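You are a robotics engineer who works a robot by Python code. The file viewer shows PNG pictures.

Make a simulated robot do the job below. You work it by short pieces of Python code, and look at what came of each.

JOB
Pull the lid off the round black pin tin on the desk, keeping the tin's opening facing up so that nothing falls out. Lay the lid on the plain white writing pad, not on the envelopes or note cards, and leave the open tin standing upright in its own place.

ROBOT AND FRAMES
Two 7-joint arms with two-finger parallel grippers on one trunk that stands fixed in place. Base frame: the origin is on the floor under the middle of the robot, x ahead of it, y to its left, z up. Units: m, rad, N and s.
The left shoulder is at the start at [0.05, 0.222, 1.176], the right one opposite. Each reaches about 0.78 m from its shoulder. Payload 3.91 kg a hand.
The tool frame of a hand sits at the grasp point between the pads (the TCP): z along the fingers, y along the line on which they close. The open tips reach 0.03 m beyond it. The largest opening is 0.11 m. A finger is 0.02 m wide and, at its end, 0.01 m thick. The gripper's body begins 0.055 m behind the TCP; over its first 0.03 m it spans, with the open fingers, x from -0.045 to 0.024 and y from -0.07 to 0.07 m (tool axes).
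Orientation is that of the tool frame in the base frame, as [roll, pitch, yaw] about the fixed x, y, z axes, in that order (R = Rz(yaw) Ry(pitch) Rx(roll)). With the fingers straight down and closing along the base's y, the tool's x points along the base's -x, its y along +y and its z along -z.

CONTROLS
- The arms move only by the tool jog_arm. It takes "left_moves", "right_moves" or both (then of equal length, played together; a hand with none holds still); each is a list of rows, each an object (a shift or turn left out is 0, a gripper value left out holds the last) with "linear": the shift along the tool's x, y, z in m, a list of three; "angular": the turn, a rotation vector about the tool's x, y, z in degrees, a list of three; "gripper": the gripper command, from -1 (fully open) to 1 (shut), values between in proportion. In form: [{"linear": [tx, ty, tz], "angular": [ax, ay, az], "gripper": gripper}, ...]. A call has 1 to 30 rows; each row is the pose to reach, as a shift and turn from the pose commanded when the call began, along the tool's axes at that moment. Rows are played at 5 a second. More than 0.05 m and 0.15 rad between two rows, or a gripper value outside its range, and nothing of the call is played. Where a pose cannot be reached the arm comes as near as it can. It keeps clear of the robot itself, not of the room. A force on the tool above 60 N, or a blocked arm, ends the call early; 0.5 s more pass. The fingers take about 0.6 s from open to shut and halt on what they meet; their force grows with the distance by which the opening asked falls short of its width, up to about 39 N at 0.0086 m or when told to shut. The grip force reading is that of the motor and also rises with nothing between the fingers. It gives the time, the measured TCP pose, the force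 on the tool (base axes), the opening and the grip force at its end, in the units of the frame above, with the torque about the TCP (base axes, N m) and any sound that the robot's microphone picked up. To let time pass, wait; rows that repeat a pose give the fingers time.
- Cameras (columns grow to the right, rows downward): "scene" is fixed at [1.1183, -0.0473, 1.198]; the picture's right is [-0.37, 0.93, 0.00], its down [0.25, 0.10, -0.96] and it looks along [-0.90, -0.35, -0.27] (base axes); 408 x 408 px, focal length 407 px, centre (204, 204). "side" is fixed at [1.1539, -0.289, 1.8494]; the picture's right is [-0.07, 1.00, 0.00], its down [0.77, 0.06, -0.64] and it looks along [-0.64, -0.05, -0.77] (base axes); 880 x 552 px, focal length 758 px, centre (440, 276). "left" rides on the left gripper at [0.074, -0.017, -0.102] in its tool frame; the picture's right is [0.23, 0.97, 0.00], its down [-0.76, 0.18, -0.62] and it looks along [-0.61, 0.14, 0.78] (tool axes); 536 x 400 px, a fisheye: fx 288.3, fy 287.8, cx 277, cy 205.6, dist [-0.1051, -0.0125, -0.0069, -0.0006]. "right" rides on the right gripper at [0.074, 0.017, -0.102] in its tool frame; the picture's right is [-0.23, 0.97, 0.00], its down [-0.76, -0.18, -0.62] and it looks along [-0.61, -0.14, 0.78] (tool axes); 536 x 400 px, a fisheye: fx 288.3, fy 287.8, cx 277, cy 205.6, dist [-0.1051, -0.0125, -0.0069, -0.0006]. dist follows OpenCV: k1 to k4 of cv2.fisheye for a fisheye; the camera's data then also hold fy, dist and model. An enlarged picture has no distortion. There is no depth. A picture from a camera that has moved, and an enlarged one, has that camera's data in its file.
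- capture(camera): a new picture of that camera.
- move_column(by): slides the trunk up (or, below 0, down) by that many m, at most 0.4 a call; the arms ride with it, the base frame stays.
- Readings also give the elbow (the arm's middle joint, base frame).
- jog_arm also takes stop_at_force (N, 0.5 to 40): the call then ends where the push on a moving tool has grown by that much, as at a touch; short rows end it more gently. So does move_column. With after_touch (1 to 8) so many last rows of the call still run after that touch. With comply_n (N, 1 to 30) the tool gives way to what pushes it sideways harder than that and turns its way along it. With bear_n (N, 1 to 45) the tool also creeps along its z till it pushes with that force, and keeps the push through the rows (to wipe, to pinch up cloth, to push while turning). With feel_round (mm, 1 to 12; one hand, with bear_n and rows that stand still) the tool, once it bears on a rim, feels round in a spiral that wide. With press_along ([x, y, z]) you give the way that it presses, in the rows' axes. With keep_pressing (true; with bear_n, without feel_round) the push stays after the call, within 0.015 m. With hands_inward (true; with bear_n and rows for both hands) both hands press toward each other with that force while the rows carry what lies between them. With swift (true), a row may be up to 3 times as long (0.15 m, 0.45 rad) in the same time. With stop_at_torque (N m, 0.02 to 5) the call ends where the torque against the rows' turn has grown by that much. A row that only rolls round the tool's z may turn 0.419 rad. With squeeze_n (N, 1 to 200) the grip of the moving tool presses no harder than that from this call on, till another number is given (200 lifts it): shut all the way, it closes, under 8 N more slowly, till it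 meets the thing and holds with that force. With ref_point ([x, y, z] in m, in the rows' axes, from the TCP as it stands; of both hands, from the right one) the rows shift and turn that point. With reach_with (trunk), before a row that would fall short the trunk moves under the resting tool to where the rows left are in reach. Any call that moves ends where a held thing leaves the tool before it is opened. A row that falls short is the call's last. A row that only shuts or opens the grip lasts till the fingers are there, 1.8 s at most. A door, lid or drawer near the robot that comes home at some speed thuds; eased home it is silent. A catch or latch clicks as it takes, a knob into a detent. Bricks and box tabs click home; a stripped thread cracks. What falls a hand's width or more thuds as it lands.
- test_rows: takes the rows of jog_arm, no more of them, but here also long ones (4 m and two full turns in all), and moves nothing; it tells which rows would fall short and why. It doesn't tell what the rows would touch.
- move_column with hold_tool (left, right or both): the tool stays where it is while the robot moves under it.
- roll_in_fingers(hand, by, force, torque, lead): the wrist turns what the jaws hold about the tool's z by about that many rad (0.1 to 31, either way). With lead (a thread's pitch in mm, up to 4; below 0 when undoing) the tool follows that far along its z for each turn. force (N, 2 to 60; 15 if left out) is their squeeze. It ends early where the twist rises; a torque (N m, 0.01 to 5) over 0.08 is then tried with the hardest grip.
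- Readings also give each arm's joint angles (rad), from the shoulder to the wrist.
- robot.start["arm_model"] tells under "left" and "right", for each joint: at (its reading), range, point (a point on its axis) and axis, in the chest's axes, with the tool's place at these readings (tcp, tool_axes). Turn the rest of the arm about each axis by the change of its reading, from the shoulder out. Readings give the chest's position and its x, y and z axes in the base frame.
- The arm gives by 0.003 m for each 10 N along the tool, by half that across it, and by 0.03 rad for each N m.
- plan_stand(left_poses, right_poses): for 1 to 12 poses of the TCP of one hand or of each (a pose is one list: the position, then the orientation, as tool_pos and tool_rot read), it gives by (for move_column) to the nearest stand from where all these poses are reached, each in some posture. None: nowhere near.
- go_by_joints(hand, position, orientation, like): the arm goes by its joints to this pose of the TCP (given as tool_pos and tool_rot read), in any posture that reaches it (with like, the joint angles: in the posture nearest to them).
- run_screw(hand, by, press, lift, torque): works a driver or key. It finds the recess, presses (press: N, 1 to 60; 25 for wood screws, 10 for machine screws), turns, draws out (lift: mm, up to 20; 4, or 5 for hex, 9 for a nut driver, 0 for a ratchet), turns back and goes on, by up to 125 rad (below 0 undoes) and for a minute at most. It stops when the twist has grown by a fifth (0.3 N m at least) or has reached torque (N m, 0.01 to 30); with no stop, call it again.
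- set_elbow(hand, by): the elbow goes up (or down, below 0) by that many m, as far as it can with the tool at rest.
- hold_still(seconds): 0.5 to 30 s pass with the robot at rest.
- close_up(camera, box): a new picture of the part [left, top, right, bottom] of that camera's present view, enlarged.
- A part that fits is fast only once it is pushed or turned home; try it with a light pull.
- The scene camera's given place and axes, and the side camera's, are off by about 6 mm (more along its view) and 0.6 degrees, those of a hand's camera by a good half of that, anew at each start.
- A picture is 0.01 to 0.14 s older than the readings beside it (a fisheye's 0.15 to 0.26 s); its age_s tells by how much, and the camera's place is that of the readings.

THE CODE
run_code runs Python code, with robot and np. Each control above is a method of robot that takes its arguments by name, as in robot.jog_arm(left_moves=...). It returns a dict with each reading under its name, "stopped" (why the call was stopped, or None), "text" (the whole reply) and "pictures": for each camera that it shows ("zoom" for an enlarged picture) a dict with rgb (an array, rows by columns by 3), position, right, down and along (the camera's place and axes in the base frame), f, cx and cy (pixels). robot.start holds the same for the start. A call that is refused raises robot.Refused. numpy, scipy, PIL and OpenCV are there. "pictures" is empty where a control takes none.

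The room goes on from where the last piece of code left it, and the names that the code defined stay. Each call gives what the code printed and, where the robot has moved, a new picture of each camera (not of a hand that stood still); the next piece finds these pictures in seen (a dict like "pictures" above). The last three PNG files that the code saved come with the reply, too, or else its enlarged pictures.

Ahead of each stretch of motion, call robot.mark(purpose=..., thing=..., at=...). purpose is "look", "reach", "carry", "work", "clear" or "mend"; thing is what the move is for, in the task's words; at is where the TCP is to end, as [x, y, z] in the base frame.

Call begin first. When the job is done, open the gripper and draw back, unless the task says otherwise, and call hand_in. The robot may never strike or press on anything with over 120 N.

Request:
begin()

```text
The code runs in /workdir/runs/start0.
time: 0.0
left_tool_pos: [0.3382, -0.0425, 1.1081]
left_tool_rot: [3.141, -0.001, -3.141]
left_force: [0.3, 0.4, -0.6]
left_ft_torque: [-0.06, -0.01, -0.01]
left_width: 0.1101
left_finger_force: 0.1
left_joint angles: [1.897, 0.143, -1.497, 1.73, -1.232, 1.634, -1.531]
left_elbow: [0.3309, 0.2461, 1.2708]
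right_tool_pos: [0.3128, -0.3956, 1.0919]
right_tool_rot: [3.141, 0.001, 3.141]
right_force: [-0.2, -0.4, 0.8]
right_ft_torque: [-0.02, 0.0, 0.01]
right_width: 0.1099
right_finger_force: 0.1
right_joint angles: [0.485, 1.464, -0.037, 2.077, -1.428, 2.011, -2.576]
right_elbow: [0.0846, -0.5155, 1.1577]
trunk travel left (down, up): [-0.418, 0.065]
chest position: [0.0008, 0.0007, 1.1761]
chest axes: [[1.0, 0.0, 0.0], [0.0, 1.0, 0.0], [0.0, 0.0, 1.0]]
at 0 s; pictures: scene, right, left, side
```

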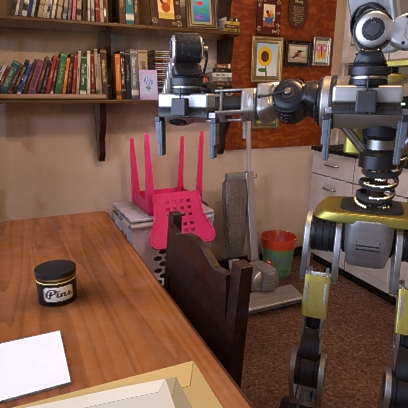

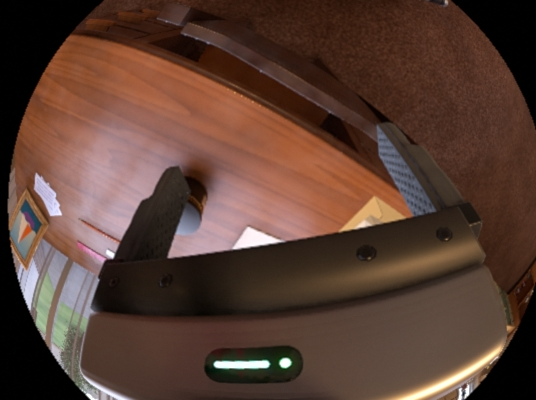

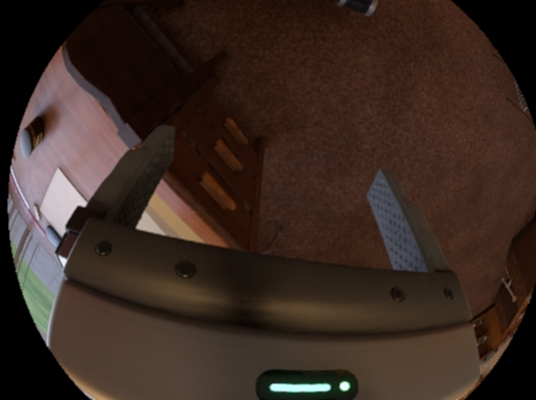

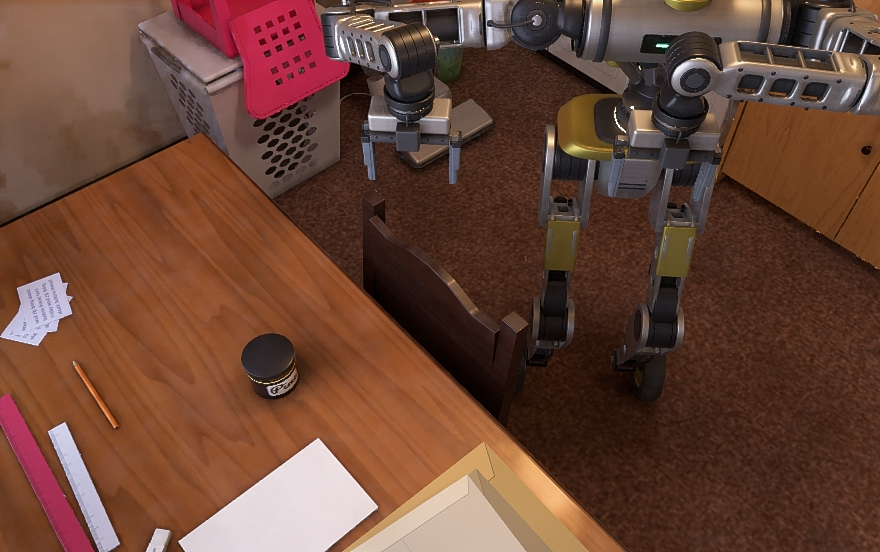

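```python
import json
from PIL import Image
print(robot.start.keys())
for k,v in robot.start['pictures'].items():
    print(k,{a:b for a,b in v.items() if a!='rgb'})
print(robot.start['arm_model'])
z1=robot.close_up(camera='side',box=[220,315,320,415])
z2=robot.close_up(camera='scene',box=[20,245,95,320])
for z in (z1,z2):
    print({a:b for a,b in z['pictures']['zoom'].items() if a!='rgb'}, z['pictures']['zoom']['rgb'].shape)
```

```text
dict_keys(['stopped', 'text', 'time', 'left_tool_pos', 'left_tool_rot', 'left_force', 'left_ft_torque', 'left_width', 'left_finger_force', 'left_joint angles', 'left_elbow', 'right_tool_pos', 'right_tool_rot', 'right_force', 'right_ft_torque', 'right_width', 'right_finger_force', 'right_joint angles', 'right_elbow', 'trunk travel left (down, up)', 'chest position', 'chest axes', 'pictures', 'arm_model'])
scene {'position': array([ 1.1183, -0.0473,  1.198 ]), 'right': array([-0.3677,  0.9299,  0.    ]), 'down': array([ 0.2468,  0.0976, -0.9641]), 'along': array([-0.8966, -0.3545, -0.2654]), 'f': 407.2, 'cx': 204.0, 'cy': 204.0, 'age_s': 0.069}
right {'position': array([ 0.2382, -0.3773,  1.1931]), 'right': array([ 2.269e-01,  9.740e-01, -2.000e-04]), 'down': array([ 0.7611, -0.1773,  0.6239]), 'along': array([ 0.6076, -0.1417, -0.7815]), 'f': 288.3, 'cx': 277.0, 'cy': 205.6, 'fy': 287.8, 'dist': array([-0.1051, -0.0125, -0.0069, -0.0006]), 'model': 'fisheye', 'age_s': 0.228}
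left {'position': array([ 0.2656, -0.0592,  1.2092]), 'right': array([-2.280e-01,  9.737e-01, -6.000e-04]), 'down': array([0.761 , 0.1785, 0.6237]), 'along': array([ 0.6074,  0.1417, -0.7817]), 'f': 288.3, 'cx': 277.0, 'cy': 205.6, 'fy': 287.8, 'dist': array([-0.1051, -0.0125, -0.0069, -0.0006]), 'model': 'fisheye', 'age_s': 0.241}
side {'position': array([ 1.1539, -0.289 ,  1.8494]), 'right': array([-0.0732,  0.9973,  0.    ]), 'down': array([ 0.7658,  0.0562, -0.6406]), 'along': array([-0.6389, -0.0469, -0.7679]), 'f': 758.3, 'cx': 440.0, 'cy': 276.0, 'age_s': 0.066}
{'left': {'at': [1.89717, 0.14277, -1.49749, 1.73032, -1.2322, 1.63363, -1.531], 'range': [[-1.15192, 2.96706], [-0.40143, 2.56563], [-2.56563, 2.56563], [0.03491, 2.51327], [-2.86234, 2.86234], [-2.00713, 2.00713], [-3.00197, 3.00197]], 'point': [[0.05, 0.1578, 0.0], [0.05, 0.2222, 0.0], [0.1337, 0.2349, 0.0283], [0.3312, 0.2448, 0.0967], [0.3465, 0.1526, 0.1092], [0.3388, -0.0427, 0.1215], [0.3388, -0.0427, 0.0665]], 'axis': [[0.0, -1.0, 0.0], [-0.3206, 0.0, 0.9472], [-0.9376, -0.1422, -0.3174], [0.3296, -0.0725, -0.9413], [0.0394, 0.9972, -0.063], [0.9992, -0.0395, 0.0], [0.0, 0.0002, 1.0]], 'slides': [False, False, False, False, False, False, False], 'tcp': [0.3388, -0.0427, -0.0685], 'tool_axes': [[-1.0, -0.0003, 0.0], [-0.0003, 1.0, -0.0002], [0.0, -0.0002, -1.0]]}, 'right': {'at': [0.48538, 1.46503, -0.03613, 2.07642, -1.42803, 2.00992, -2.57611], 'range': [[-1.15192, 2.96706], [-0.40143, 2.56563], [-2.56563, 2.56563], [0.03491, 2.51327], [-2.86234, 2.86234], [-2.00713, 2.00713], [-3.00197, 3.00197]], 'point': [[0.05, -0.1578, 0.0], [0.05, -0.2222, 0.0], [0.0544, -0.311, -0.0083], [0.0827, -0.5181, -0.0191], [0.1627, -0.4908, 0.0227], [0.3123, -0.3958, 0.106], [0.3123, -0.3958, 0.051]], 'axis': [[0.0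, -1.0, 0.0], [-0.8845, 0.0, -0.4665], [0.0492, -0.9944, -0.0934], [-0.4316, -0.1055, 0.8959], [0.7642, 0.485, 0.4253], [-0.5359, 0.8443, 0.0001], [0.0, 0.0001, -1.0]], 'slides': [False, False, False, False, False, False, False], 'tcp': [0.3123, -0.3958, -0.084], 'tool_axes': [[-1.0, 0.0, 0.0], [0.0, 1.0, 0.0001], [0.0, 0.0001, -1.0]]}}
{'position': array([ 1.1539, -0.289 ,  1.8494]), 'right': array([-0.0732,  0.9973,  0.    ]), 'down': array([ 0.7658,  0.0562, -0.6406]), 'along': array([-0.6389, -0.0469, -0.7679]), 'f': 4185.8, 'cx': 1378.4, 'cy': -215.3, 'age_s': 0.066} (552, 880, 3)
{'position': array([ 1.1183, -0.0473,  1.198 ]), 'right': array([-0.3677,  0.9299,  0.    ]), 'down': array([ 0.2468,  0.0976, -0.9641]), 'along': array([-0.8966, -0.3545, -0.2654]), 'f': 2215.2, 'cx': 1001.0, 'cy': -223.0, 'age_s': 0.069} (408, 408, 3)
at 0 s; pictures: 002_zoom.png, 003_zoom.png
```

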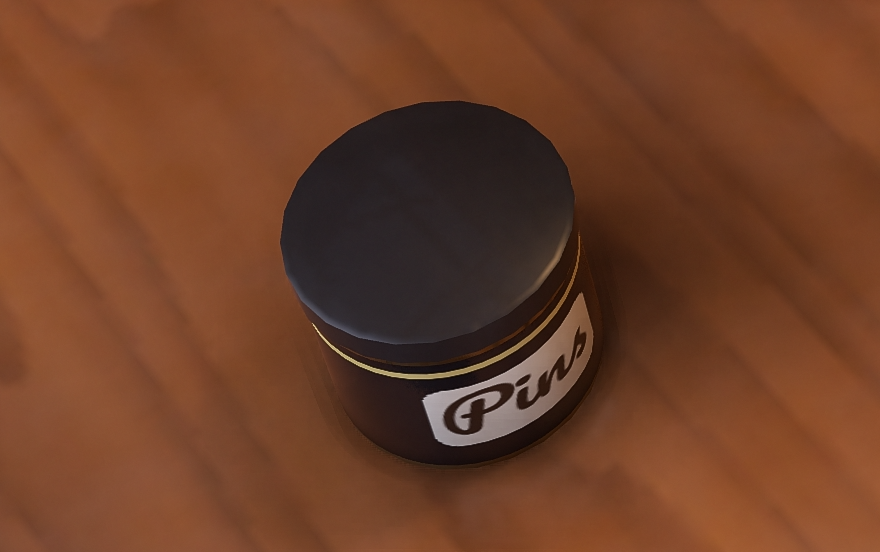

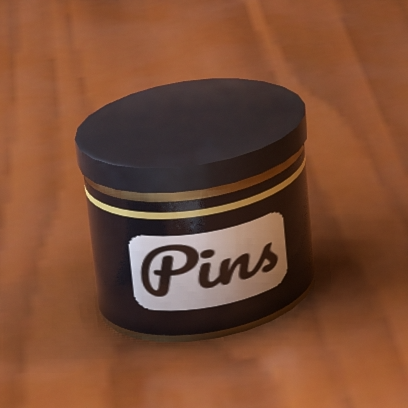

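```python
import cv2
from scipy.optimize import least_squares
from scipy.spatial.transform import Rotation as Rot
def ray(c,u,v):
    if c.get('model')=='fisheye':
        K=np.array([[c['f'],0,c['cx']],[0,c['fy'],c['cy']],[0,0,1.]])
        x,y=cv2.fisheye.undistortPoints(np.array([[[u,v]]],float),K,np.array(c['dist'],float))[0,0]
    else:
        x=(u-c['cx'])/c['f'];y=(v-c['cy'])/c['f']
    d=x*np.array(c['right'])+y*np.array(c['down'])+np.array(c['along'])
    return np.array(c['position']),d/np.linalg.norm(d)
def proj(c,P):
    P=np.atleast_2d(P)-np.array(c['position'])
    X=np.c_[P@np.array(c['right']),P@np.array(c['down']),P@np.array(c['along'])]
    if c.get('model')=='fisheye':
        r=np.hypot(X[:,0],X[:,1]);th=np.arctan2(r,X[:,2]);k=c['dist']
        td=th*(1+k[0]*th**2+k[1]*th**4+k[2]*th**6+k[3]*th**8)
        return np.c_[c['cx']+c['f']*td*X[:,0]/r,c['cy']+c['fy']*td*X[:,1]/r]
    return np.c_[c['cx']+c['f']*X[:,0]/X[:,2],c['cy']+c['f']*X[:,1]/X[:,2]]
def tri(*rs):
    A=np.zeros((3,3));b=np.zeros(3)
    for o,d in rs:
        M=np.eye(3)-np.outer(d,d);A+=M;b+=M@o
    p=np.linalg.solve(A,b)
    return p,[round(float(np.linalg.norm(np.cross(p-o,d))),4) for o,d in rs]
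def onz(c,u,v,z):
    o,d=ray(c,u,v);return o+d*(z-o[2])/d[2]
Z1=z1['pictures']['zoom'];Z2=z2['pictures']['zoom']
S=robot.start['pictures']
print('lid top',tri(ray(Z1,428,222),ray(Z2,190,125)))
print('pad c1',tri(ray(S['side'],319,437),ray(S['scene'],60,331)))
print('pad c2',tri(ray(S['side'],378,508),ray(S['scene'],71,381)))
print('env',tri(ray(S['side'],485,443),ray(S['scene'],193,361)))
print('deskcorner',tri(ray(S['side'],201,134),ray(S['scene'],104,211)))
print('chair post near',tri(ray(S['side'],515,321),ray(S['scene'],241,263)))
print('chair post far',tri(ray(S['side'],373,197),ray(S['scene'],175,213)))
for n in ['side','scene','right','left']:
    im=Image.fromarray(S[n]['rgb']);im=im.resize((im.width*2,im.height*2),Image.LANCZOS);im.save(f's_{n}.png')
zz=robot.close_up(camera='right',box=[150,150,250,250])
Image.fromarray(zz['pictures']['zoom']['rgb']).save('zr.png')
```

```text
lid top (array([ 0.51055373, -0.61149062,  0.85145355]), [0.0053, 0.0053])
pad c1 (array([ 0.61250079, -0.51966576,  0.78730024]), [0.005, 0.005])
pad c2 (array([ 0.71840931, -0.41232735,  0.79142554]), [0.0023, 0.0023])
env (array([ 0.60383169, -0.26424657,  0.78813883]), [0.0054, 0.0054])
deskcorner (array([-0.08765846, -0.90821702,  0.78017682]), [0.0112, 0.0112])
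chair post near (array([ 0.45143515, -0.23076623,  0.90005758]), [0.0077, 0.0077])
chair post far (array([ 0.19195924, -0.48681529,  0.89528635]), [0.0085, 0.0085])
at 0 s; pictures: s_right.png, s_left.png, zr.png
```

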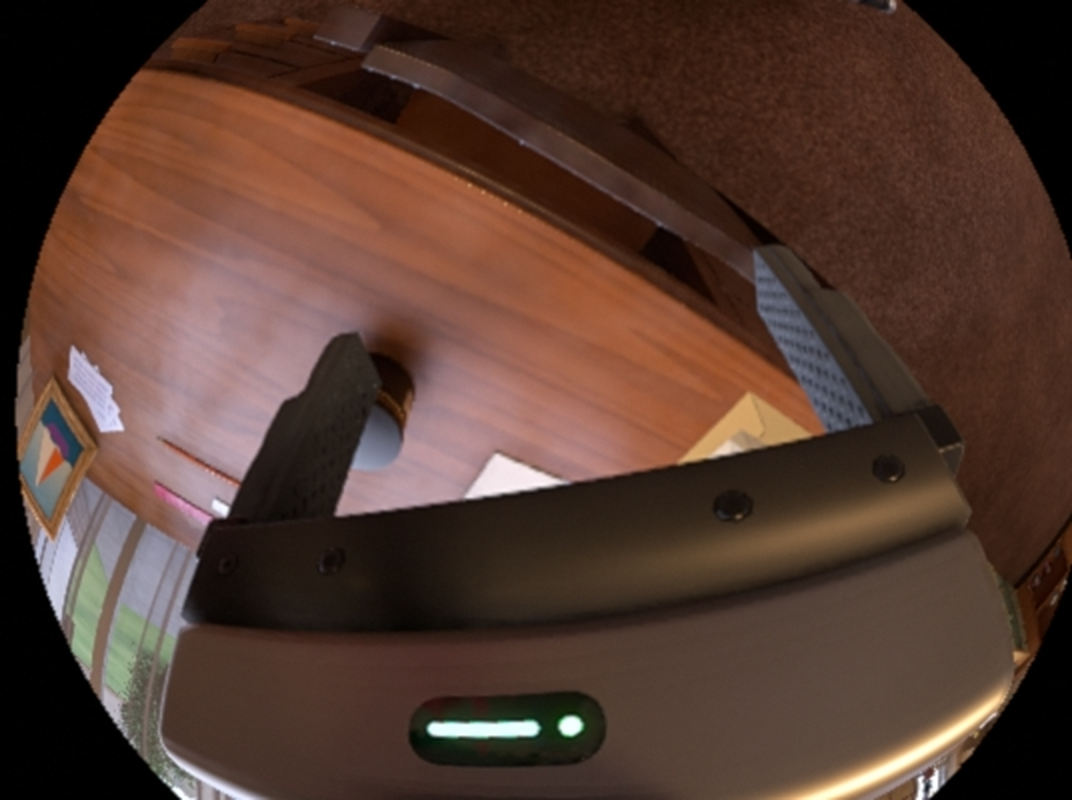

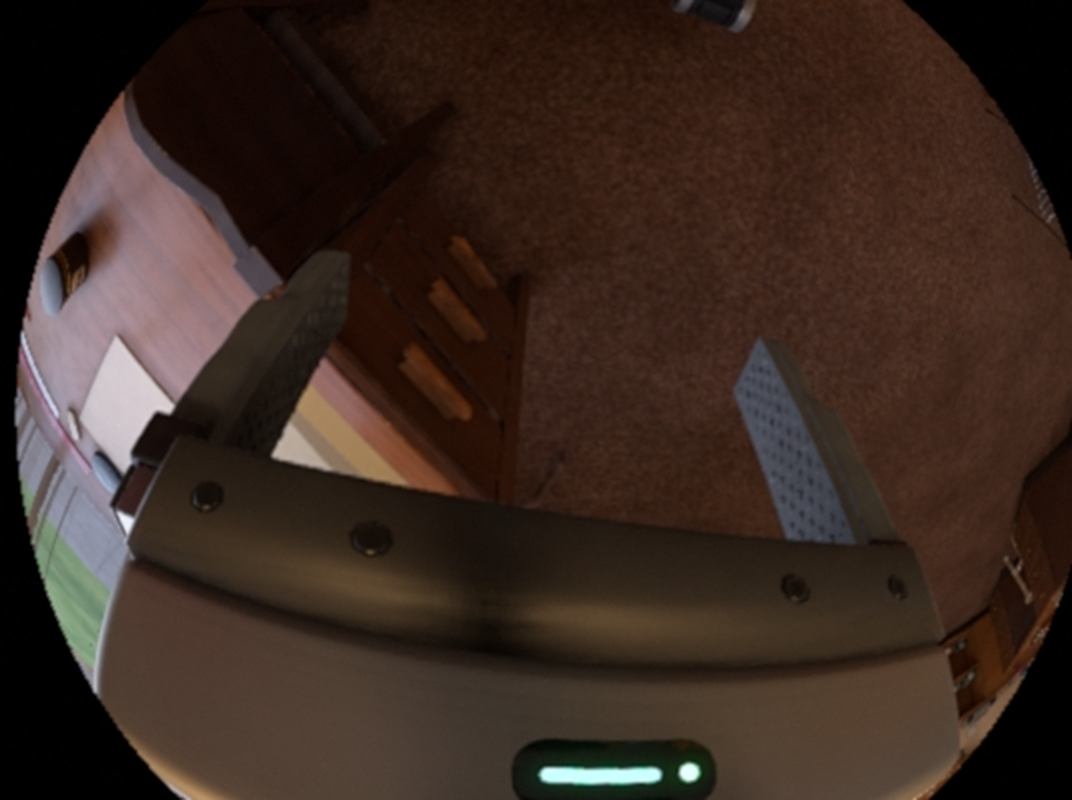

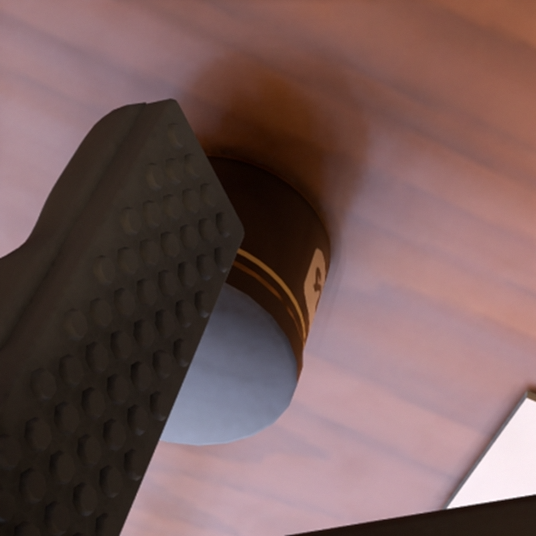

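```python
zc1=robot.close_up(camera='side',box=[340,180,560,400])['pictures']['zoom']
zc2=robot.close_up(camera='scene',box=[150,195,270,315])['pictures']['zoom']
zg=robot.close_up(camera='scene',box=[140,20,340,170])['pictures']['zoom']
for n,z in (('a',zc1),('b',zc2),('c',zg)):
    im=Image.fromarray(z['rgb'])
    a=np.clip(255*(np.array(im)/255.)**0.7,0,255).astype(np.uint8)
    im=Image.fromarray(a)
    if im.width<500: im=im.resize((816,816),Image.LANCZOS)
    im.save(n+'.png')
```

```text
at 0 s; pictures: a.png, b.png, c.png
```

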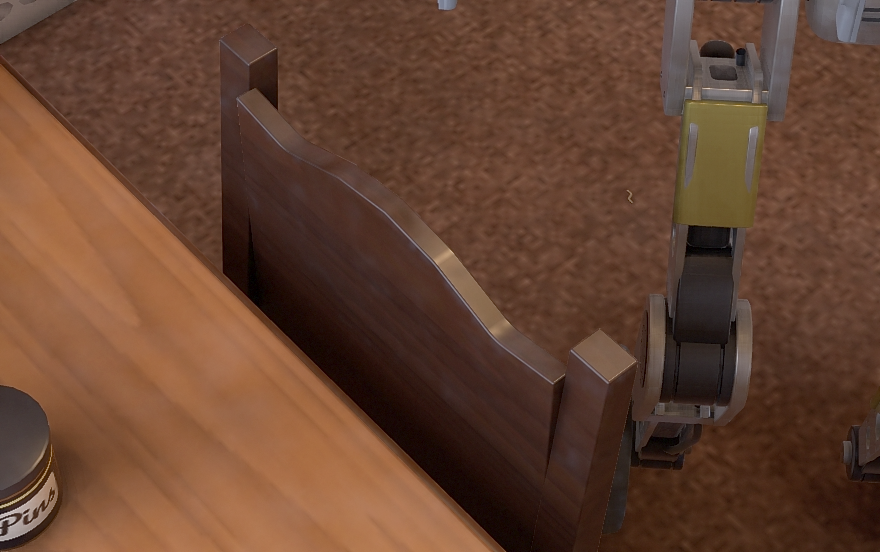

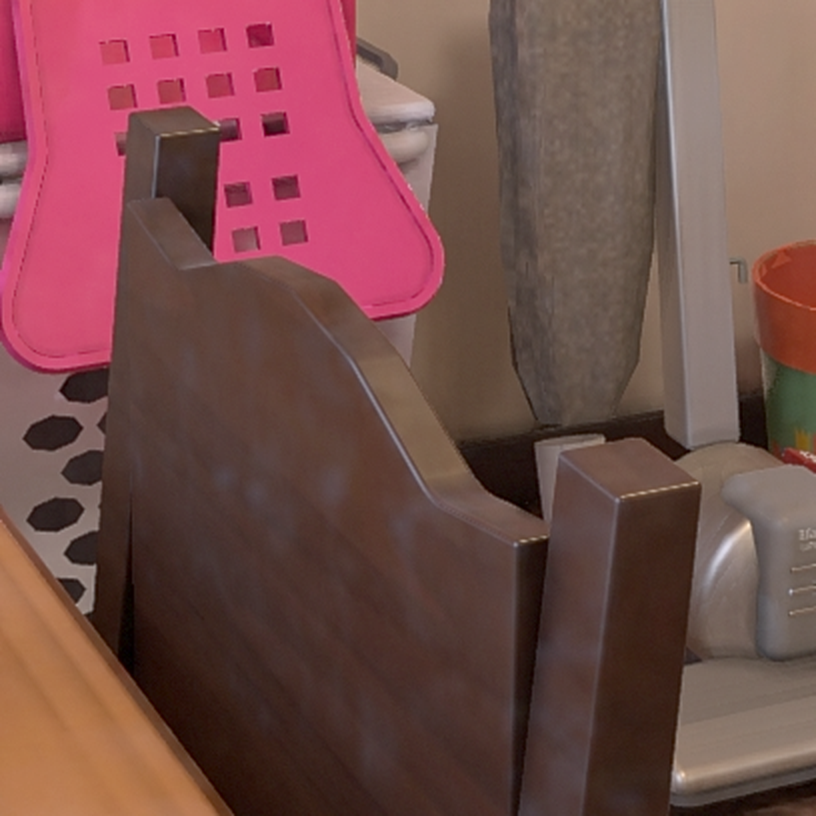

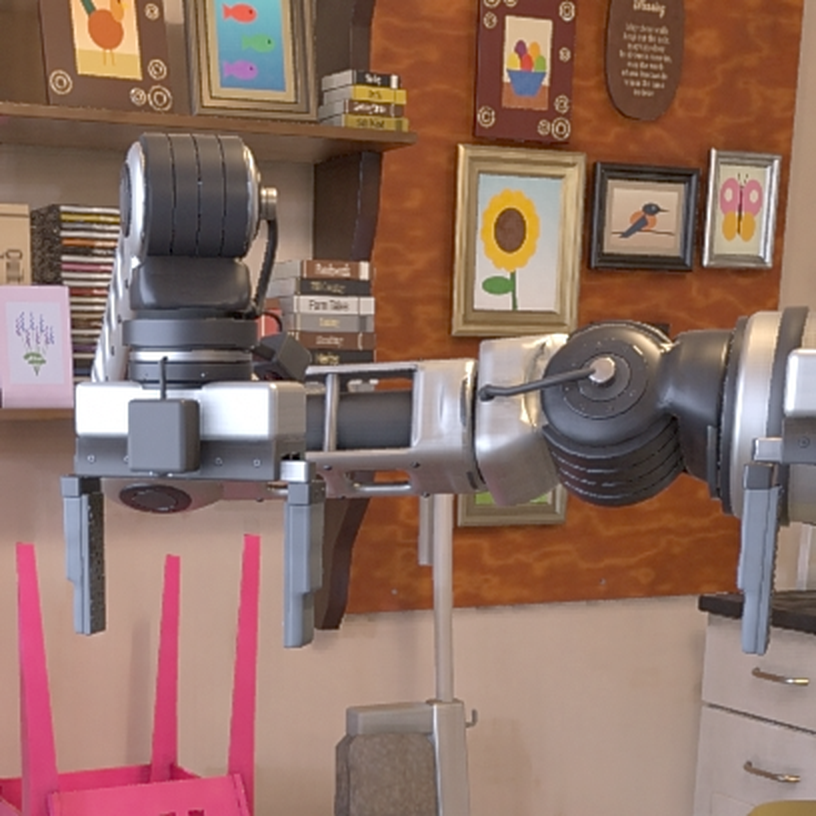

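```python
def zoom(cam,box,name=None,gamma=1.0,scale=1):
    z=robot.close_up(camera=cam,box=box)['pictures']['zoom']
    if name:
        a=np.clip(255*(z['rgb']/255.)**gamma,0,255).astype(np.uint8)
        im=Image.fromarray(a)
        if scale!=1: im=im.resize((im.width*scale,im.height*scale),Image.LANCZOS)
        im.save(name+'.png')
    return z
zp1=zoom('side',[160,352,560,552],'a')
zp2=zoom('scene',[0,208,200,408],'b',scale=2)
zg2=zoom('side',[345,80,485,200],'c',gamma=0.8)
for z in (zp1,zp2,zg2,zc1,zc2,zg): print(z['f'],z['cx'],z['cy'],z['rgb'].shape)
```

```text
1668.3 616.0 -55.2 (552, 880, 3)
830.7 416.2 -8.2 (408, 408, 3)
3488.2 555.0 901.6 (552, 880, 3)
1902.7 414.9 240.9 (552, 880, 3)
1384.5 183.6 30.6 (408, 408, 3)
830.7 130.6 416.2 (408, 408, 3)
at 0 s; pictures: a.png, b.png, c.png
```

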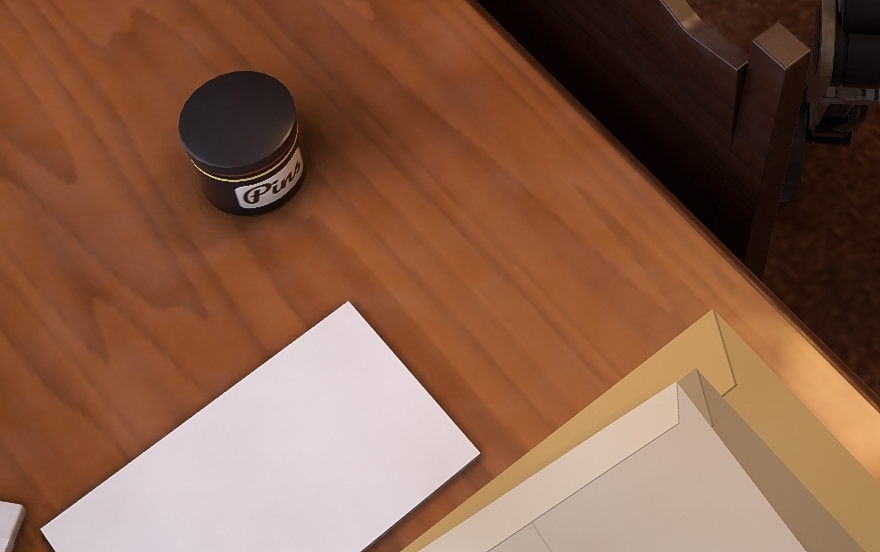

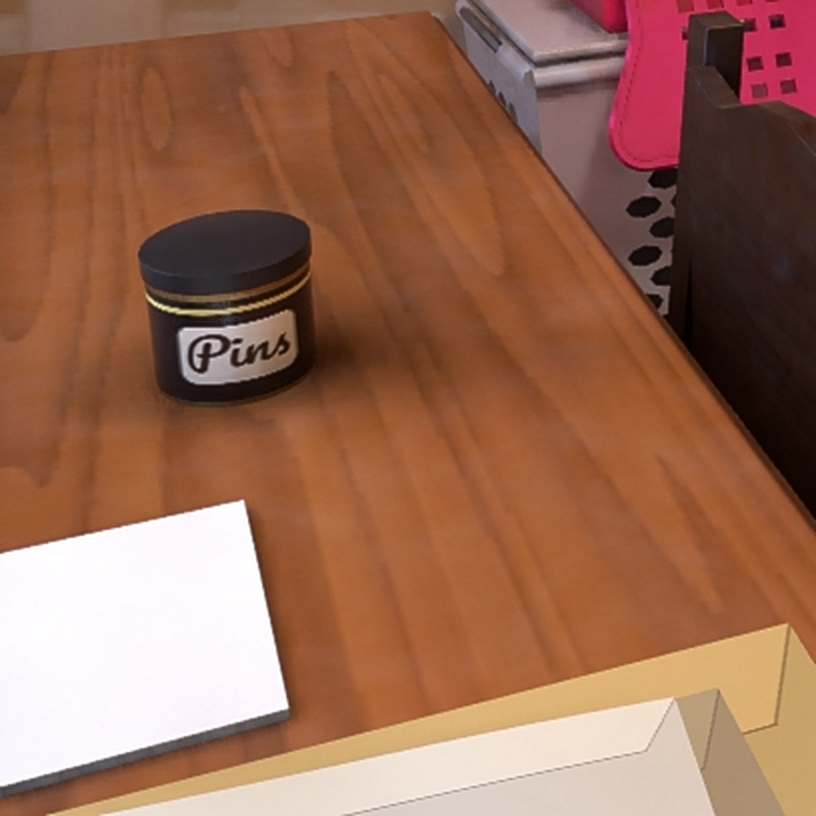

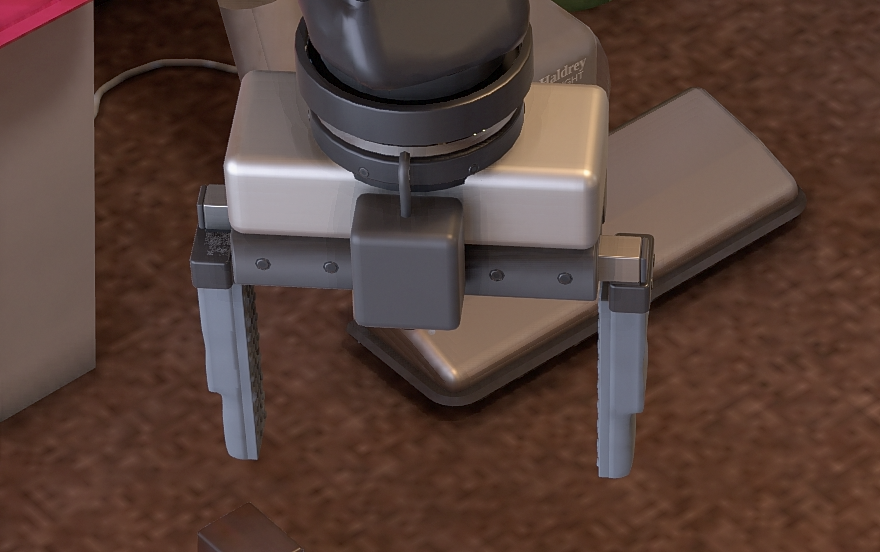

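```python
def Rof(rpy): return Rot.from_euler('xyz',rpy).as_matrix()
def adj(c,p):
    c=dict(c);R=Rot.from_rotvec(p[3:6]).as_matrix()
    c['position']=np.array(c['position'])+p[:3]
    for k in('right','down','along'): c[k]=R@np.array(c[k])
    return c
h=lambda u,v:(u/2,v/2)
obs={
'c1':[('side',zp1,(348.5,301)),('scene',zp2,h(244.5,500)),('right',S['right'],h(497,452)),('left',S['left'],h(118,335))],
'c2':[('side',zp1,(480,453.5)),('scene',zp2,h(288,710))],
'm':[('side',zp1,(714,309)),('scene',zp2,h(787,624)),('right',S['right'],h(750,392))],
'mf':[('side',zp1,(736,384)),('scene',zp2,h(775,725))],
'e2':[('side',zp1,(696,368.5)),('scene',zp2,h(718,689))],
'w':[('side',zp1,(677,383)),('scene',zp2,h(674,698))],
'wf':[('side',zp1,(679,423)),('scene',zp2,h(648,750))],
'np_l':[('side',zc1,(570,350)),('scene',zc2,h(560,453))],
'np_r':[('side',zc1,(637,362)),('scene',zc2,h(700,484))],
'np_b':[('side',zc1,(608,383)),('scene',zc2,h(617,498))],
'fp_l':[('side',zc1,(220,41)),('scene',zc2,h(130,113))],
'fp_r':[('side',zc1,(277,48)),('scene',zc2,h(219,127))],
'fp_b':[('side',zc1,(248,66)),('scene',zc2,h(157,136))],
'sl_n':[('side',zc1,(553,384)),('scene',zc2,h(516,544))],
'sl_f':[('side',zc1,(237,99)),('scene',zc2,h(129,202)),('right',S['right'],h(362,66))],
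'sl_k':[('side',zc1,(497,339)),('scene',zc2,h(433,499))],
'lid':[('side',Z1,(428,222)),('scene',Z2,(190,124))],
}
Rr=Rof(robot.start['right_tool_rot']);Pr=np.array(robot.start['right_tool_pos'])
known=[('side',zg2,(257,459),Pr+Rr@[-0.009,-0.055,0.03]),('side',zg2,(599,477),Pr+Rr@[-0.009,0.055,0.03]),
       ('scene',zg,h(90,634),Pr+Rr@[-0.009,-0.055,0.03]),('scene',zg,h(285,646),Pr+Rr@[-0.009,0.055,0.03])]
cams=['side','scene','right','left'];names=list(obs)
x0=np.r_[np.zeros(24),np.concatenate([tri(*[ray(c,*uv) for _,c,uv in obs[n]])[0] for n in names])]
def res(x):
    r=[]
    cp={n:x[6*i:6*i+6] for i,n in enumerate(cams)}
    for n in cams:
        s=1 if n in('side','scene') else .55
        r+=list(cp[n][:3]/(0.005*s))+list(cp[n][3:]/(0.008*s))
    for i,n in enumerate(names):
        P=x[24+3*i:27+3*i]
        for cn,c,uv in obs[n]:
            r+=list((proj(adj(c,cp[cn]),P)[0]-uv)/(1.0))
    for cn,c,uv,P in known: r+=list((proj(adj(c,cp[cn]),P)[0]-uv)/(c['f']*0.0015))
    return np.array(r)
sol=least_squares(res,x0);x=sol.x
CP={n:x[6*i:6*i+6] for i,n in enumerate(cams)}
np.set_printoptions(precision=4,suppress=True,linewidth=150)
print(sol.cost,CP)
PT={n:x[24+3*i:27+3*i] for i,n in enumerate(names)}
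for n in names: print(n,PT[n])
print(res(x)[-8:])
c3=onz(adj(zp1,CP['side']),40,528,PT['c1'][2]);print('c3',c3,np.linalg.norm(c3-PT['c1']),np.linalg.norm(PT['c2']-PT['c1']))
# chair crest
for uv in [(385,210),(440,267),(345,183)]:
    o,d=ray(adj(zc1,CP['side']),*uv)
    a=PT['sl_f'];b=PT['sl_n'];n=np.cross(b-a,[0,0,1]);t=(a-o)@n/(d@n);print('crest',o+t*d)
```

```text
8.7406411470502 {'side': array([-0.004 , -0.0004, -0.0048, -0.0012, -0.0024,  0.0038]), 'scene': array([ 0.0038,  0.0039, -0.0005,  0.0064,  0.002 , -0.0071]), 'right': array([ 0.0002, -0.0008,  0.0024, -0.0009, -0.0024, -0.0004]), 'left': array([-0.0009, -0.0007,  0.0001, -0.0009,  0.0009, -0.0017])}
c1 [ 0.6056 -0.5227  0.7754]
c2 [ 0.7097 -0.4155  0.7753]
m [ 0.5905 -0.2651  0.7714]
mf [ 0.6456 -0.2474  0.771 ]
e2 [ 0.6364 -0.2751  0.7715]
w [ 0.6487 -0.2876  0.773 ]
wf [ 0.6769 -0.2844  0.7727]
np_l [ 0.4395 -0.2485  0.8892]
np_r [ 0.446  -0.2069  0.8896]
np_b [ 0.4637 -0.2249  0.89  ]
fp_l [ 0.1828 -0.5052  0.8881]
fp_r [ 0.188  -0.4639  0.8888]
fp_b [ 0.2065 -0.482   0.8881]
sl_n [ 0.4485 -0.2576  0.8641]
sl_f [ 0.2159 -0.4901  0.8635]
sl_k [ 0.4097 -0.2953  0.8552]
lid [ 0.5025 -0.6143  0.8412]
[ 0.7857 -0.1154 -0.2759 -0.1929  0.6233 -0.1745 -1.0496  0.1344]
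c3 [ 0.7811 -0.6926  0.7754] 0.24432529272975673 0.14943243268628997
crest [ 0.3322 -0.3738  0.8872]
crest [ 0.3716 -0.3345  0.8793]
crest [ 0.3023 -0.4037  0.8778]
at 0 s; pictures: none, as the robot has not moved
```

```python
A1=adj(Z1,CP['side']);A2=adj(Z2,CP['scene'])
ang=np.linspace(0,2*np.pi,721)
def circ(cx,cy,z,r): return np.c_[cx+r*np.cos(ang),cy+r*np.sin(ang),np.full_like(ang,z)]
def dcirc(c,C,pts):
    q=proj(c,C);return [np.min(np.linalg.norm(q-np.array(p),axis=1)) for p in pts]
top1=[(281,240),(298,181),(350,129),(420,102),(465,100),(530,121),(568,166),(575,205),(552,275),(500,320),(400,344),(340,328),(298,292)]
top2=[(76,138),(100,107),(150,86),(220,78),(275,86),(305,108),(280,137),(230,157),(160,167),(100,159)]
lb1=[(400,363),(450,359),(500,338),(350,351)]
lb2=[(85,177),(120,189),(165,193),(220,186),(270,168),(300,148)]
bot1=[(440,465),(400,458),(500,455),(550,428),(590,382),(360,432)]
bot2=[(110,325),(150,339),(200,341),(250,329),(295,305)]
gold1=[(315,326),(350,360),(420,377),(480,366),(530,335),(570,285)]
gold2=[(88,196),(120,212),(165,216),(220,209),(270,191),(303,165)]
def r2(p):
    cx,cy,zt,rl,zl,zb,rb,zg_=p
    return np.r_[dcirc(A1,circ(cx,cy,zt,rl),top1),dcirc(A2,circ(cx,cy,zt,rl),top2),dcirc(A1,circ(cx,cy,zl,rl),lb1),dcirc(A2,circ(cx,cy,zl,rl),lb2),
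       dcirc(A1,circ(cx,cy,zb,rb),bot1),dcirc(A2,circ(cx,cy,zb,rb),bot2),dcirc(A1,circ(cx,cy,zg_,rb),gold1),dcirc(A2,circ(cx,cy,zg_,rb),gold2)]
s2=least_squares(r2,[0.5025,-0.6143,0.841,0.042,0.83,0.77,0.04,0.82],diff_step=1e-4)
print(s2.x,np.abs(s2.fun).max())
cx,cy,zt,rl,zl,zb,rb,zg_=s2.x
for n,c in(('a',A1),('b',A2)):
    im=cv2.resize(c['rgb'],None,fx=2 if n=='b' else 1,fy=2 if n=='b' else 1);k=2 if n=='b' else 1
    for C in (circ(cx,cy,zt,rl),circ(cx,cy,zl,rl),circ(cx,cy,zb,rb),circ(cx,cy,zg_,rb)):
        for q in proj(c,C)[::6]: cv2.circle(im,(int(q[0]*k),int(q[1]*k)),1,(0,255,0),-1)
    Image.fromarray(im).save(n+'.png')
ZR=adj(zz['pictures']['zoom'],CP['right']);im=ZR['rgb'].copy()
for C in (circ(cx,cy,zt,rl),circ(cx,cy,zl,rl),circ(cx,cy,zb,rb)):
    for q in proj(ZR,C)[::6]: cv2.circle(im,(int(q[0]),int(q[1])),1,(0,255,0),-1)
Image.fromarray(im).save('c.png')
```

```text
[ 0.502  -0.6141  0.8423  0.0418  0.8324  0.7713  0.0396  0.8218] 4.36585999912792
at 0 s; pictures: a.png, b.png, c.png
```

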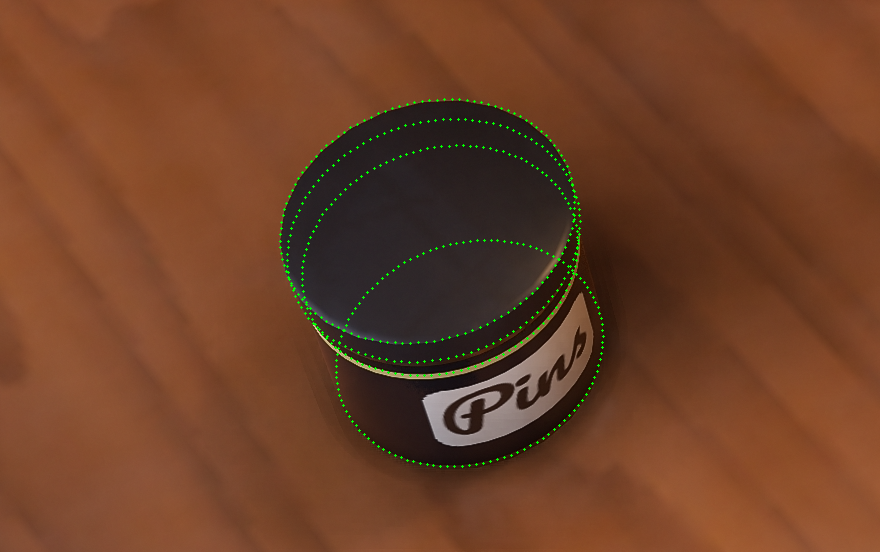

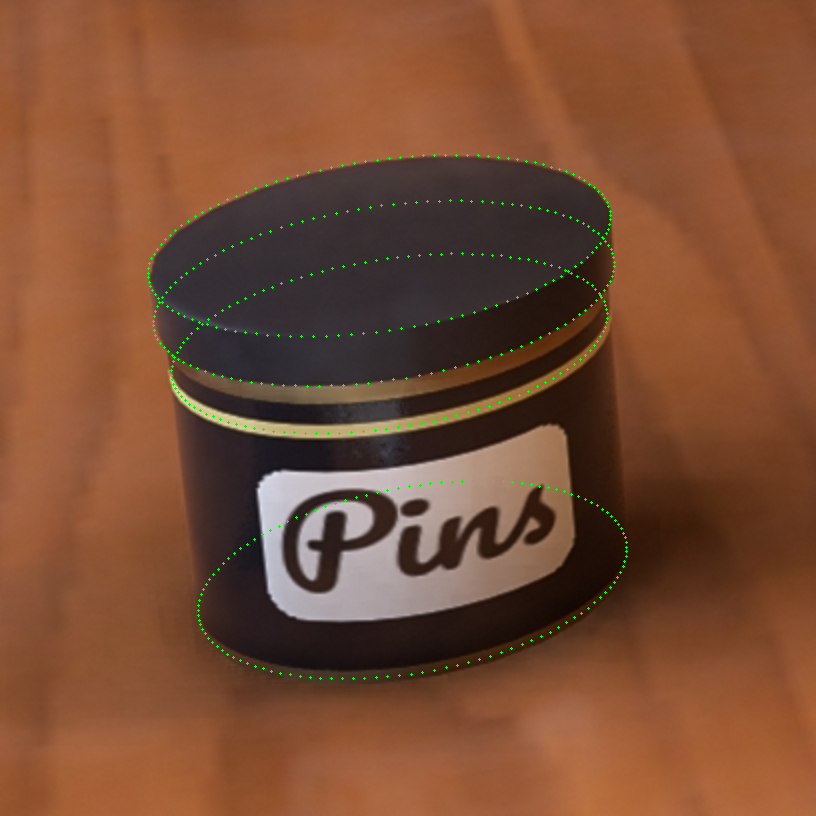

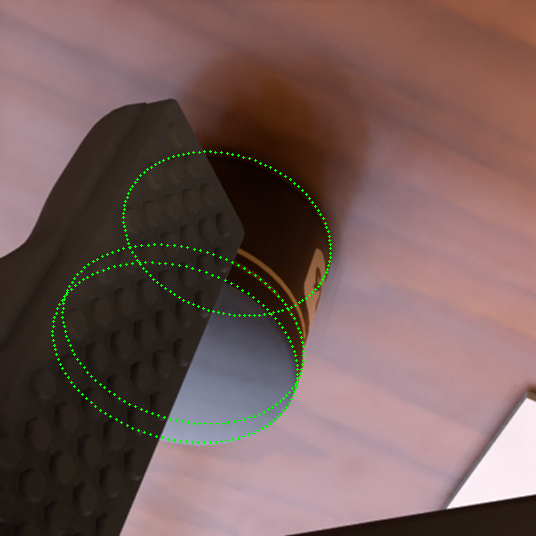

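```python
def ori(head,tilt,camup=False):
    hd=np.radians(head);t=np.radians(tilt)
    f=np.array([np.cos(hd),np.sin(hd),0]);up=np.array([0,0,1.])
    z=f*np.sin(t)-up*np.cos(t); x=-f*np.cos(t)-up*np.sin(t)
    if camup: x=-x
    return np.c_[x,np.cross(z,x),z]
def rpy(R): return Rot.from_matrix(R).as_euler('xyz')
CORNER=np.array([0.01,0,0.03])
def rpose(corner,head,tilt=45):
    R=ori(head,tilt);return np.array(corner)-R@CORNER,R
def pl(P): return [float(v) for v in np.r_[P[0],rpy(P[1])]]
TIN=np.array([0.502,-0.614]);
u=(PT['c2']-PT['c1'])[:2];u/=np.linalg.norm(u);v=(c3-PT['c1'])[:2];v/=np.linalg.norm(v)
PAD=PT['c1'][:2]+0.070*u+0.062*v;print(PAD)
for t in (40,45,50):
    print(t,robot.plan_stand(right_poses=[pl(rpose([*PAD,0.776],-24,t)),pl(rpose([*TIN,0.829],-40,t))])['text'])
AM=robot.start['arm_model']
def fk(hand,q,chest):
    m=AM[hand];R=np.eye(3);t=np.zeros(3);pts=[]
    for i in range(7):
        p=np.array(m['point'][i]);a=np.array(m['axis'][i],float);a/=np.linalg.norm(a)
        pts.append(R@p+t+chest)
        Ri=Rot.from_rotvec(a*(q[i]-m['at'][i])).as_matrix()
        t=R@(p-Ri@p)+t;R=R@Ri
    return R@np.array(m['tcp'])+t+chest,R@np.array(m['tool_axes']).T,pts
def ik(hand,P,q0,chest,w=0.01):
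    lo,hi=np.array(AM[hand]['range']).T
    def f(q):
        p,R,_=fk(hand,q,chest)
        return np.r_[(p-P[0])*10,Rot.from_matrix(R@P[1].T).as_rotvec(),w*(q-q0)]
    s=least_squares(f,np.clip(q0,lo+1e-3,hi-1e-3),bounds=(lo,hi));return s.x,np.abs(s.fun[:6]).max()
ch=np.array([0,0,1.076]);q=np.array(AM['right']['at'])
for nm,P in [('tin',rpose([*TIN,0.829],-40)),('meet',rpose([0.44,-0.16,1.02],50)),('pad',rpose([*PAD,0.776],-24)),]:
    q,e=ik('right',P,q,ch);pts=fk('right',q,ch)[2];print(nm,q,round(e,4),'elbow',pts[3],'wrist',pts[5],np.linalg.norm(pts[5]-pts[1]))
for cu in (False,True):
    q=np.array(AM['left']['at']);R0=Rof(robot.start['left_tool_rot']);p0=np.array(robot.start['left_tool_pos'])-[0,0,.1]
    R1=ori(-95,90,cu);p1=np.array([0.44,-0.15,0.98])
    for s in np.linspace(0,1,8):
        R=R0@Rot.from_rotvec(s*Rot.from_matrix(R0.T@R1).as_rotvec()).as_matrix()
        q,e=ik('left',(p0+s*(p1-p0),R),q,ch)
    pts=fk('left',q,ch)[2];print(cu,q,e,pts[3],pts[5])
```

```text
[ 0.6989 -0.5156]
40 by: None
45 by: None
50 by: -0.2
tin [ 0.287   1.1917 -0.1792  1.4904 -2.482   1.071  -2.3357] 0.0001 elbow [ 0.101  -0.4974  0.9728] wrist [ 0.3883 -0.5186  0.9917] 0.4575673186567489
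meet [ 1.0243  0.9155 -0.4706  2.136  -1.648   1.5084 -3.002 ] 0.001 elbow [ 0.2204 -0.4527  0.9932] wrist [ 0.3444 -0.2736  1.1826] 0.3173510510208001
pad [ 1.152   0.5823 -0.8464  0.4434 -2.3562  0.6853 -2.8463] 0.0004 elbow [ 0.29   -0.3734  0.9837] wrist [ 0.5632 -0.4551  0.9386] 0.5800659943040225
False [ 1.6573  0.2531 -2.0127  1.4991 -2.3356 -0.6043 -2.3505] 0.00010146943125525006 [0.3422 0.2792 1.0928] [0.4565 0.0393 0.98  ]
True [ 1.0528  0.2667 -1.1747  1.4983 -0.7937  0.6006 -1.2473] 2.8083900308203482e-05 [0.3074 0.2828 0.9381] [0.4566 0.0393 0.98  ]
at 0 s; pictures: scene, side
```

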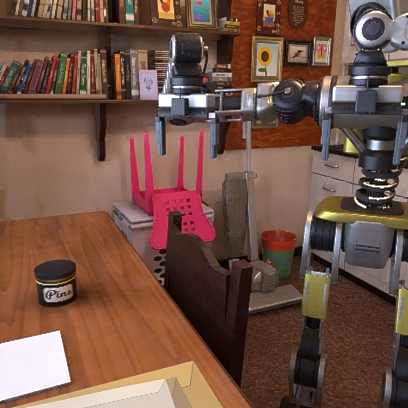

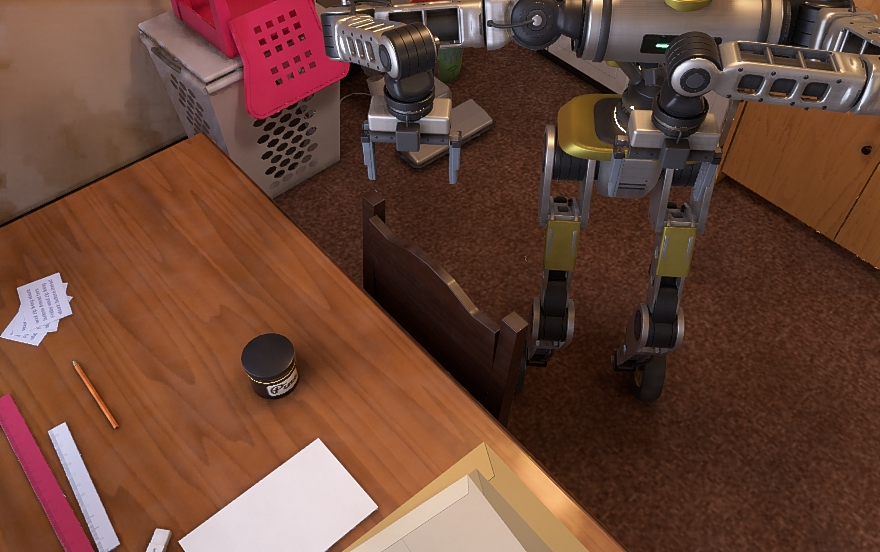

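```python
CORNER=np.array([-0.01,0,0.03])
def rpose(corner,head,tilt=52):
    R=ori(head,tilt,True);return np.array(corner)-R@CORNER,R
def rel(P0,P,g=None):
    d={'linear':[float(a) for a in P0[1].T@(P[0]-P0[0])],'angular':[float(a) for a in np.degrees(Rot.from_matrix(P0[1].T@P[1]).as_rotvec())]}
    if g is not None: d['gripper']=float(g)
    return d
R0=(np.array(robot.start['right_tool_pos']),Rof(robot.start['right_tool_rot']))
for t in (45,50,55):
    print(t,'plan',robot.plan_stand(right_poses=[pl(rpose([*PAD,0.776],-24,t))])['text'])
    for dz in (0.06,0.09,0.12):
        rows=[rel(R0,rpose([*TIN,0.93+dz],-40,t)),rel(R0,rpose([*TIN,0.829+dz],-40,t)),rel(R0,rpose([0.44,-0.2,1.02+dz],50,t)),rel(R0,rpose([*PAD,0.85+dz],-24,t)),rel(R0,rpose([*PAD,0.776+dz],-24,t))]
        try: print(t,dz,robot.test_rows(right_moves=rows)['text'])
        except robot.Refused as e: print('ref',e)
```

```text
45 plan by: None
45 0.06 right hand would fall short: row 1, 2, 3, 4, 5 (row 1: joint 6, 7 at its end (1 is at the shoulder); short by 0.242 m and 2.129 rad; the last pose is in reach with the trunk moved by -0.05 m; with reach_with the robot looks for a place from which the rows are in reach)
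45 0.09 right hand would fall short: row 1, 2, 3, 4, 5 (row 1: joint 6, 7 at its end (1 is at the shoulder); short by 0.237 m and 2.129 rad; another posture of the arm reaches the last pose; with reach_with the robot looks for a place from which the rows are in reach)
45 0.12 right hand would fall short: row 1, 2, 3, 4, 5 (row 1: joint 6, 7 at its end (1 is at the shoulder); short by 0.234 m and 2.129 rad; another posture of the arm reaches the last pose; with reach_with the robot looks for a place from which the rows are in reach)
50 plan by: -0.2
50 0.06 right hand would fall short: row 1, 2, 3, 4, 5 (row 1: joint 7 at its end (1 is at the shoulder); short by 0.239 m and 2.129 rad; another posture of the arm reaches the last pose; with reach_with the robot looks for a place from which the rows are in reach)
50 0.09 right hand would fall short: row 1, 2, 3, 4, 5 (row 1: joint 6, 7 at its end (1 is at the shoulder); short by 0.234 m and 2.129 rad; another posture of the arm reaches the last pose; with reach_with the robot looks for a place from which the rows are in reach)
50 0.12 right hand would fall short: row 1, 2, 3, 4, 5 (row 1: joint 6, 7 at its end (1 is at the shoulder); short by 0.231 m and 2.129 rad; another posture of the arm reaches the last pose; with reach_with the robot looks for a place from which the rows are in reach)
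55 plan by: -0.2
55 0.06 right hand would fall short: row 1, 2, 3, 4, 5 (row 1: joint 6, 7 at its end (1 is at the shoulder); short by 0.236 m and 2.129 rad; another posture of the arm reaches the last pose; with reach_with the robot looks for a place from which the rows are in reach)
55 0.09 right hand would fall short: row 1, 2, 3, 4, 5 (row 1: joint 6, 7 at its end (1 is at the shoulder); short by 0.231 m and 2.129 rad; another posture of the arm reaches the last pose; with reach_with the robot looks for a place from which the rows are in reach)
55 0.12 right hand would fall short: row 1, 2, 3, 4, 5 (row 1: joint 6, 7 at its end (1 is at the shoulder); short by 0.228 m and 2.112 rad; another posture of the arm reaches the last pose; with reach_with the robot looks for a place from which the rows are in reach)
at 0 s; pictures: scene, side
```

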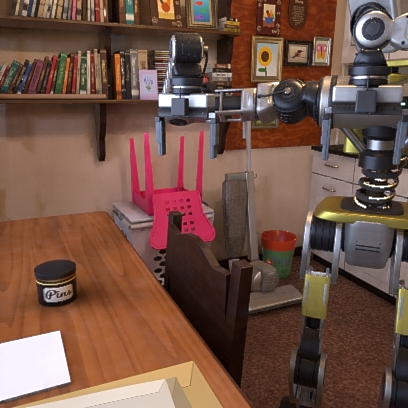

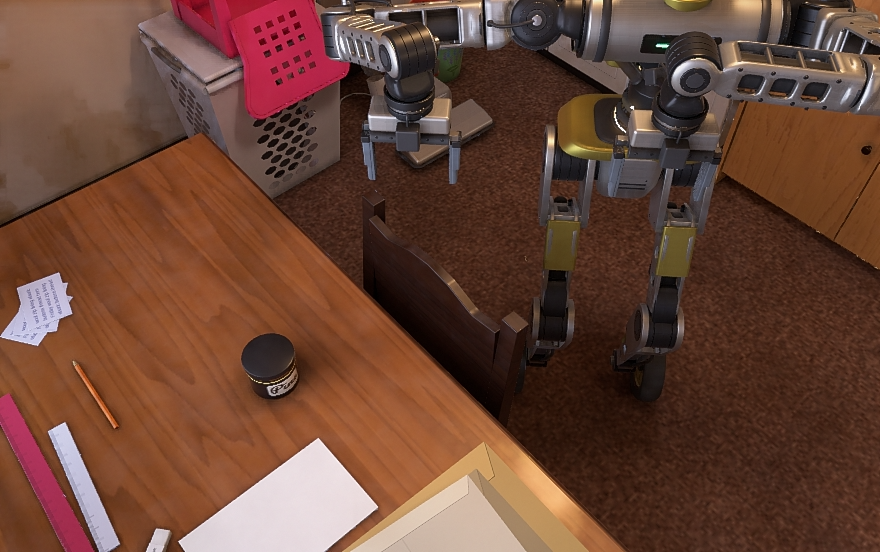

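```python
def Rz(a): return Rot.from_euler('z',a,degrees=True).as_matrix()
def turnin(P1,n,dz=0):
    # from the start pose: clockwise about the vertical while tilting
    out=[]
    for s in np.linspace(0,1,n+1)[1:]:
        R=ori(180+s*(-40-180),s*P1[2],True)
        out.append((R0[0]+s*(P1[0]-R0[0]),R))
    return out
for t in (48,52,55):
    for dz in (0.05,0.07,0.09):
        P=rpose([*TIN,0.93+dz],-40,t)
        rows=[rel(R0,p) for p in turnin((P[0],P[1],t),4)]+[rel(R0,rpose([*TIN,0.829+dz],-40,t)),rel(R0,rpose([*TIN,0.95+dz],-40,t)),rel(R0,rpose([0.44,-0.2,1.02+dz],50,t)),rel(R0,rpose([*PAD,0.85+dz],-24,t)),rel(R0,rpose([*PAD,0.776+dz],-24,t))]
        try: print(t,dz,robot.test_rows(right_moves=rows)['text'])
        except robot.Refused as e: print('ref',e)
L0=(np.array(robot.start['left_tool_pos']),Rof(robot.start['left_tool_rot']))
for cu in (False,True):
    print(cu,robot.test_rows(left_moves=[rel(L0,(np.array([0.45,-0.04,1.06]),ori(-95,90,cu))),rel(L0,(np.array([0.44,-0.16,1.06]),ori(-95,90,cu)))])['text'])
```

```text
48 0.05 right hand would fall short: row 4, 5, 6, 7, 8, 9 (row 4: joint 7 at its end (1 is at the shoulder); short by 0.044 m and 3.229 rad; another posture of the arm reaches the last pose; with reach_with the robot looks for a place from which the rows are in reach)
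48 0.07 right hand would fall short: row 4, 5, 6, 7, 8, 9 (row 4: the arm is stretched; short by 0.045 m and 3.264 rad; another posture of the arm reaches the last pose; with reach_with the robot looks for a place from which the rows are in reach)
48 0.09 right hand would fall short: row 4, 5, 6, 7, 8, 9 (row 4: the arm is stretched; short by 0.046 m and 3.421 rad; another posture of the arm reaches the last pose; with reach_with the robot looks for a place from which the rows are in reach)
52 0.05 right hand would fall short: row 4, 5, 6, 7, 8, 9 (row 4: joint 7 at its end (1 is at the shoulder); short by 0.046 m and 3.299 rad; another posture of the arm reaches the last pose; with reach_with the robot looks for a place from which the rows are in reach)
52 0.07 right hand would fall short: row 4, 5, 6, 7, 8, 9 (row 4: the arm is stretched; short by 0.047 m and 3.421 rad; another posture of the arm reaches the last pose; with reach_with the robot looks for a place from which the rows are in reach)
52 0.09 right hand would fall short: row 4, 5, 6, 7, 8, 9 (row 4: the arm is stretched; short by 0.046 m and 3.526 rad; another posture of the arm reaches the last pose; with reach_with the robot looks for a place from which the rows are in reach)
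55 0.05 right hand would fall short: row 4, 5, 6, 7, 8, 9 (row 4: the arm is stretched; short by 0.048 m and 3.403 rad; another posture of the arm reaches the last pose; with reach_with the robot looks for a place from which the rows are in reach)
55 0.07 right hand would fall short: row 4, 5, 6, 7, 8, 9 (row 4: the arm is stretched; short by 0.047 m and 3.491 rad; another posture of the arm reaches the last pose; with reach_with the robot looks for a place from which the rows are in reach)
55 0.09 right hand would fall short: row 4, 5, 6, 7, 8, 9 (row 4: the arm is stretched; short by 0.047 m and 3.56 rad; another posture of the arm reaches the last pose; with reach_with the robot looks for a place from which the rows are in reach)
False every row is in reach
True every row is in reach
at 0 s; pictures: scene, side
```

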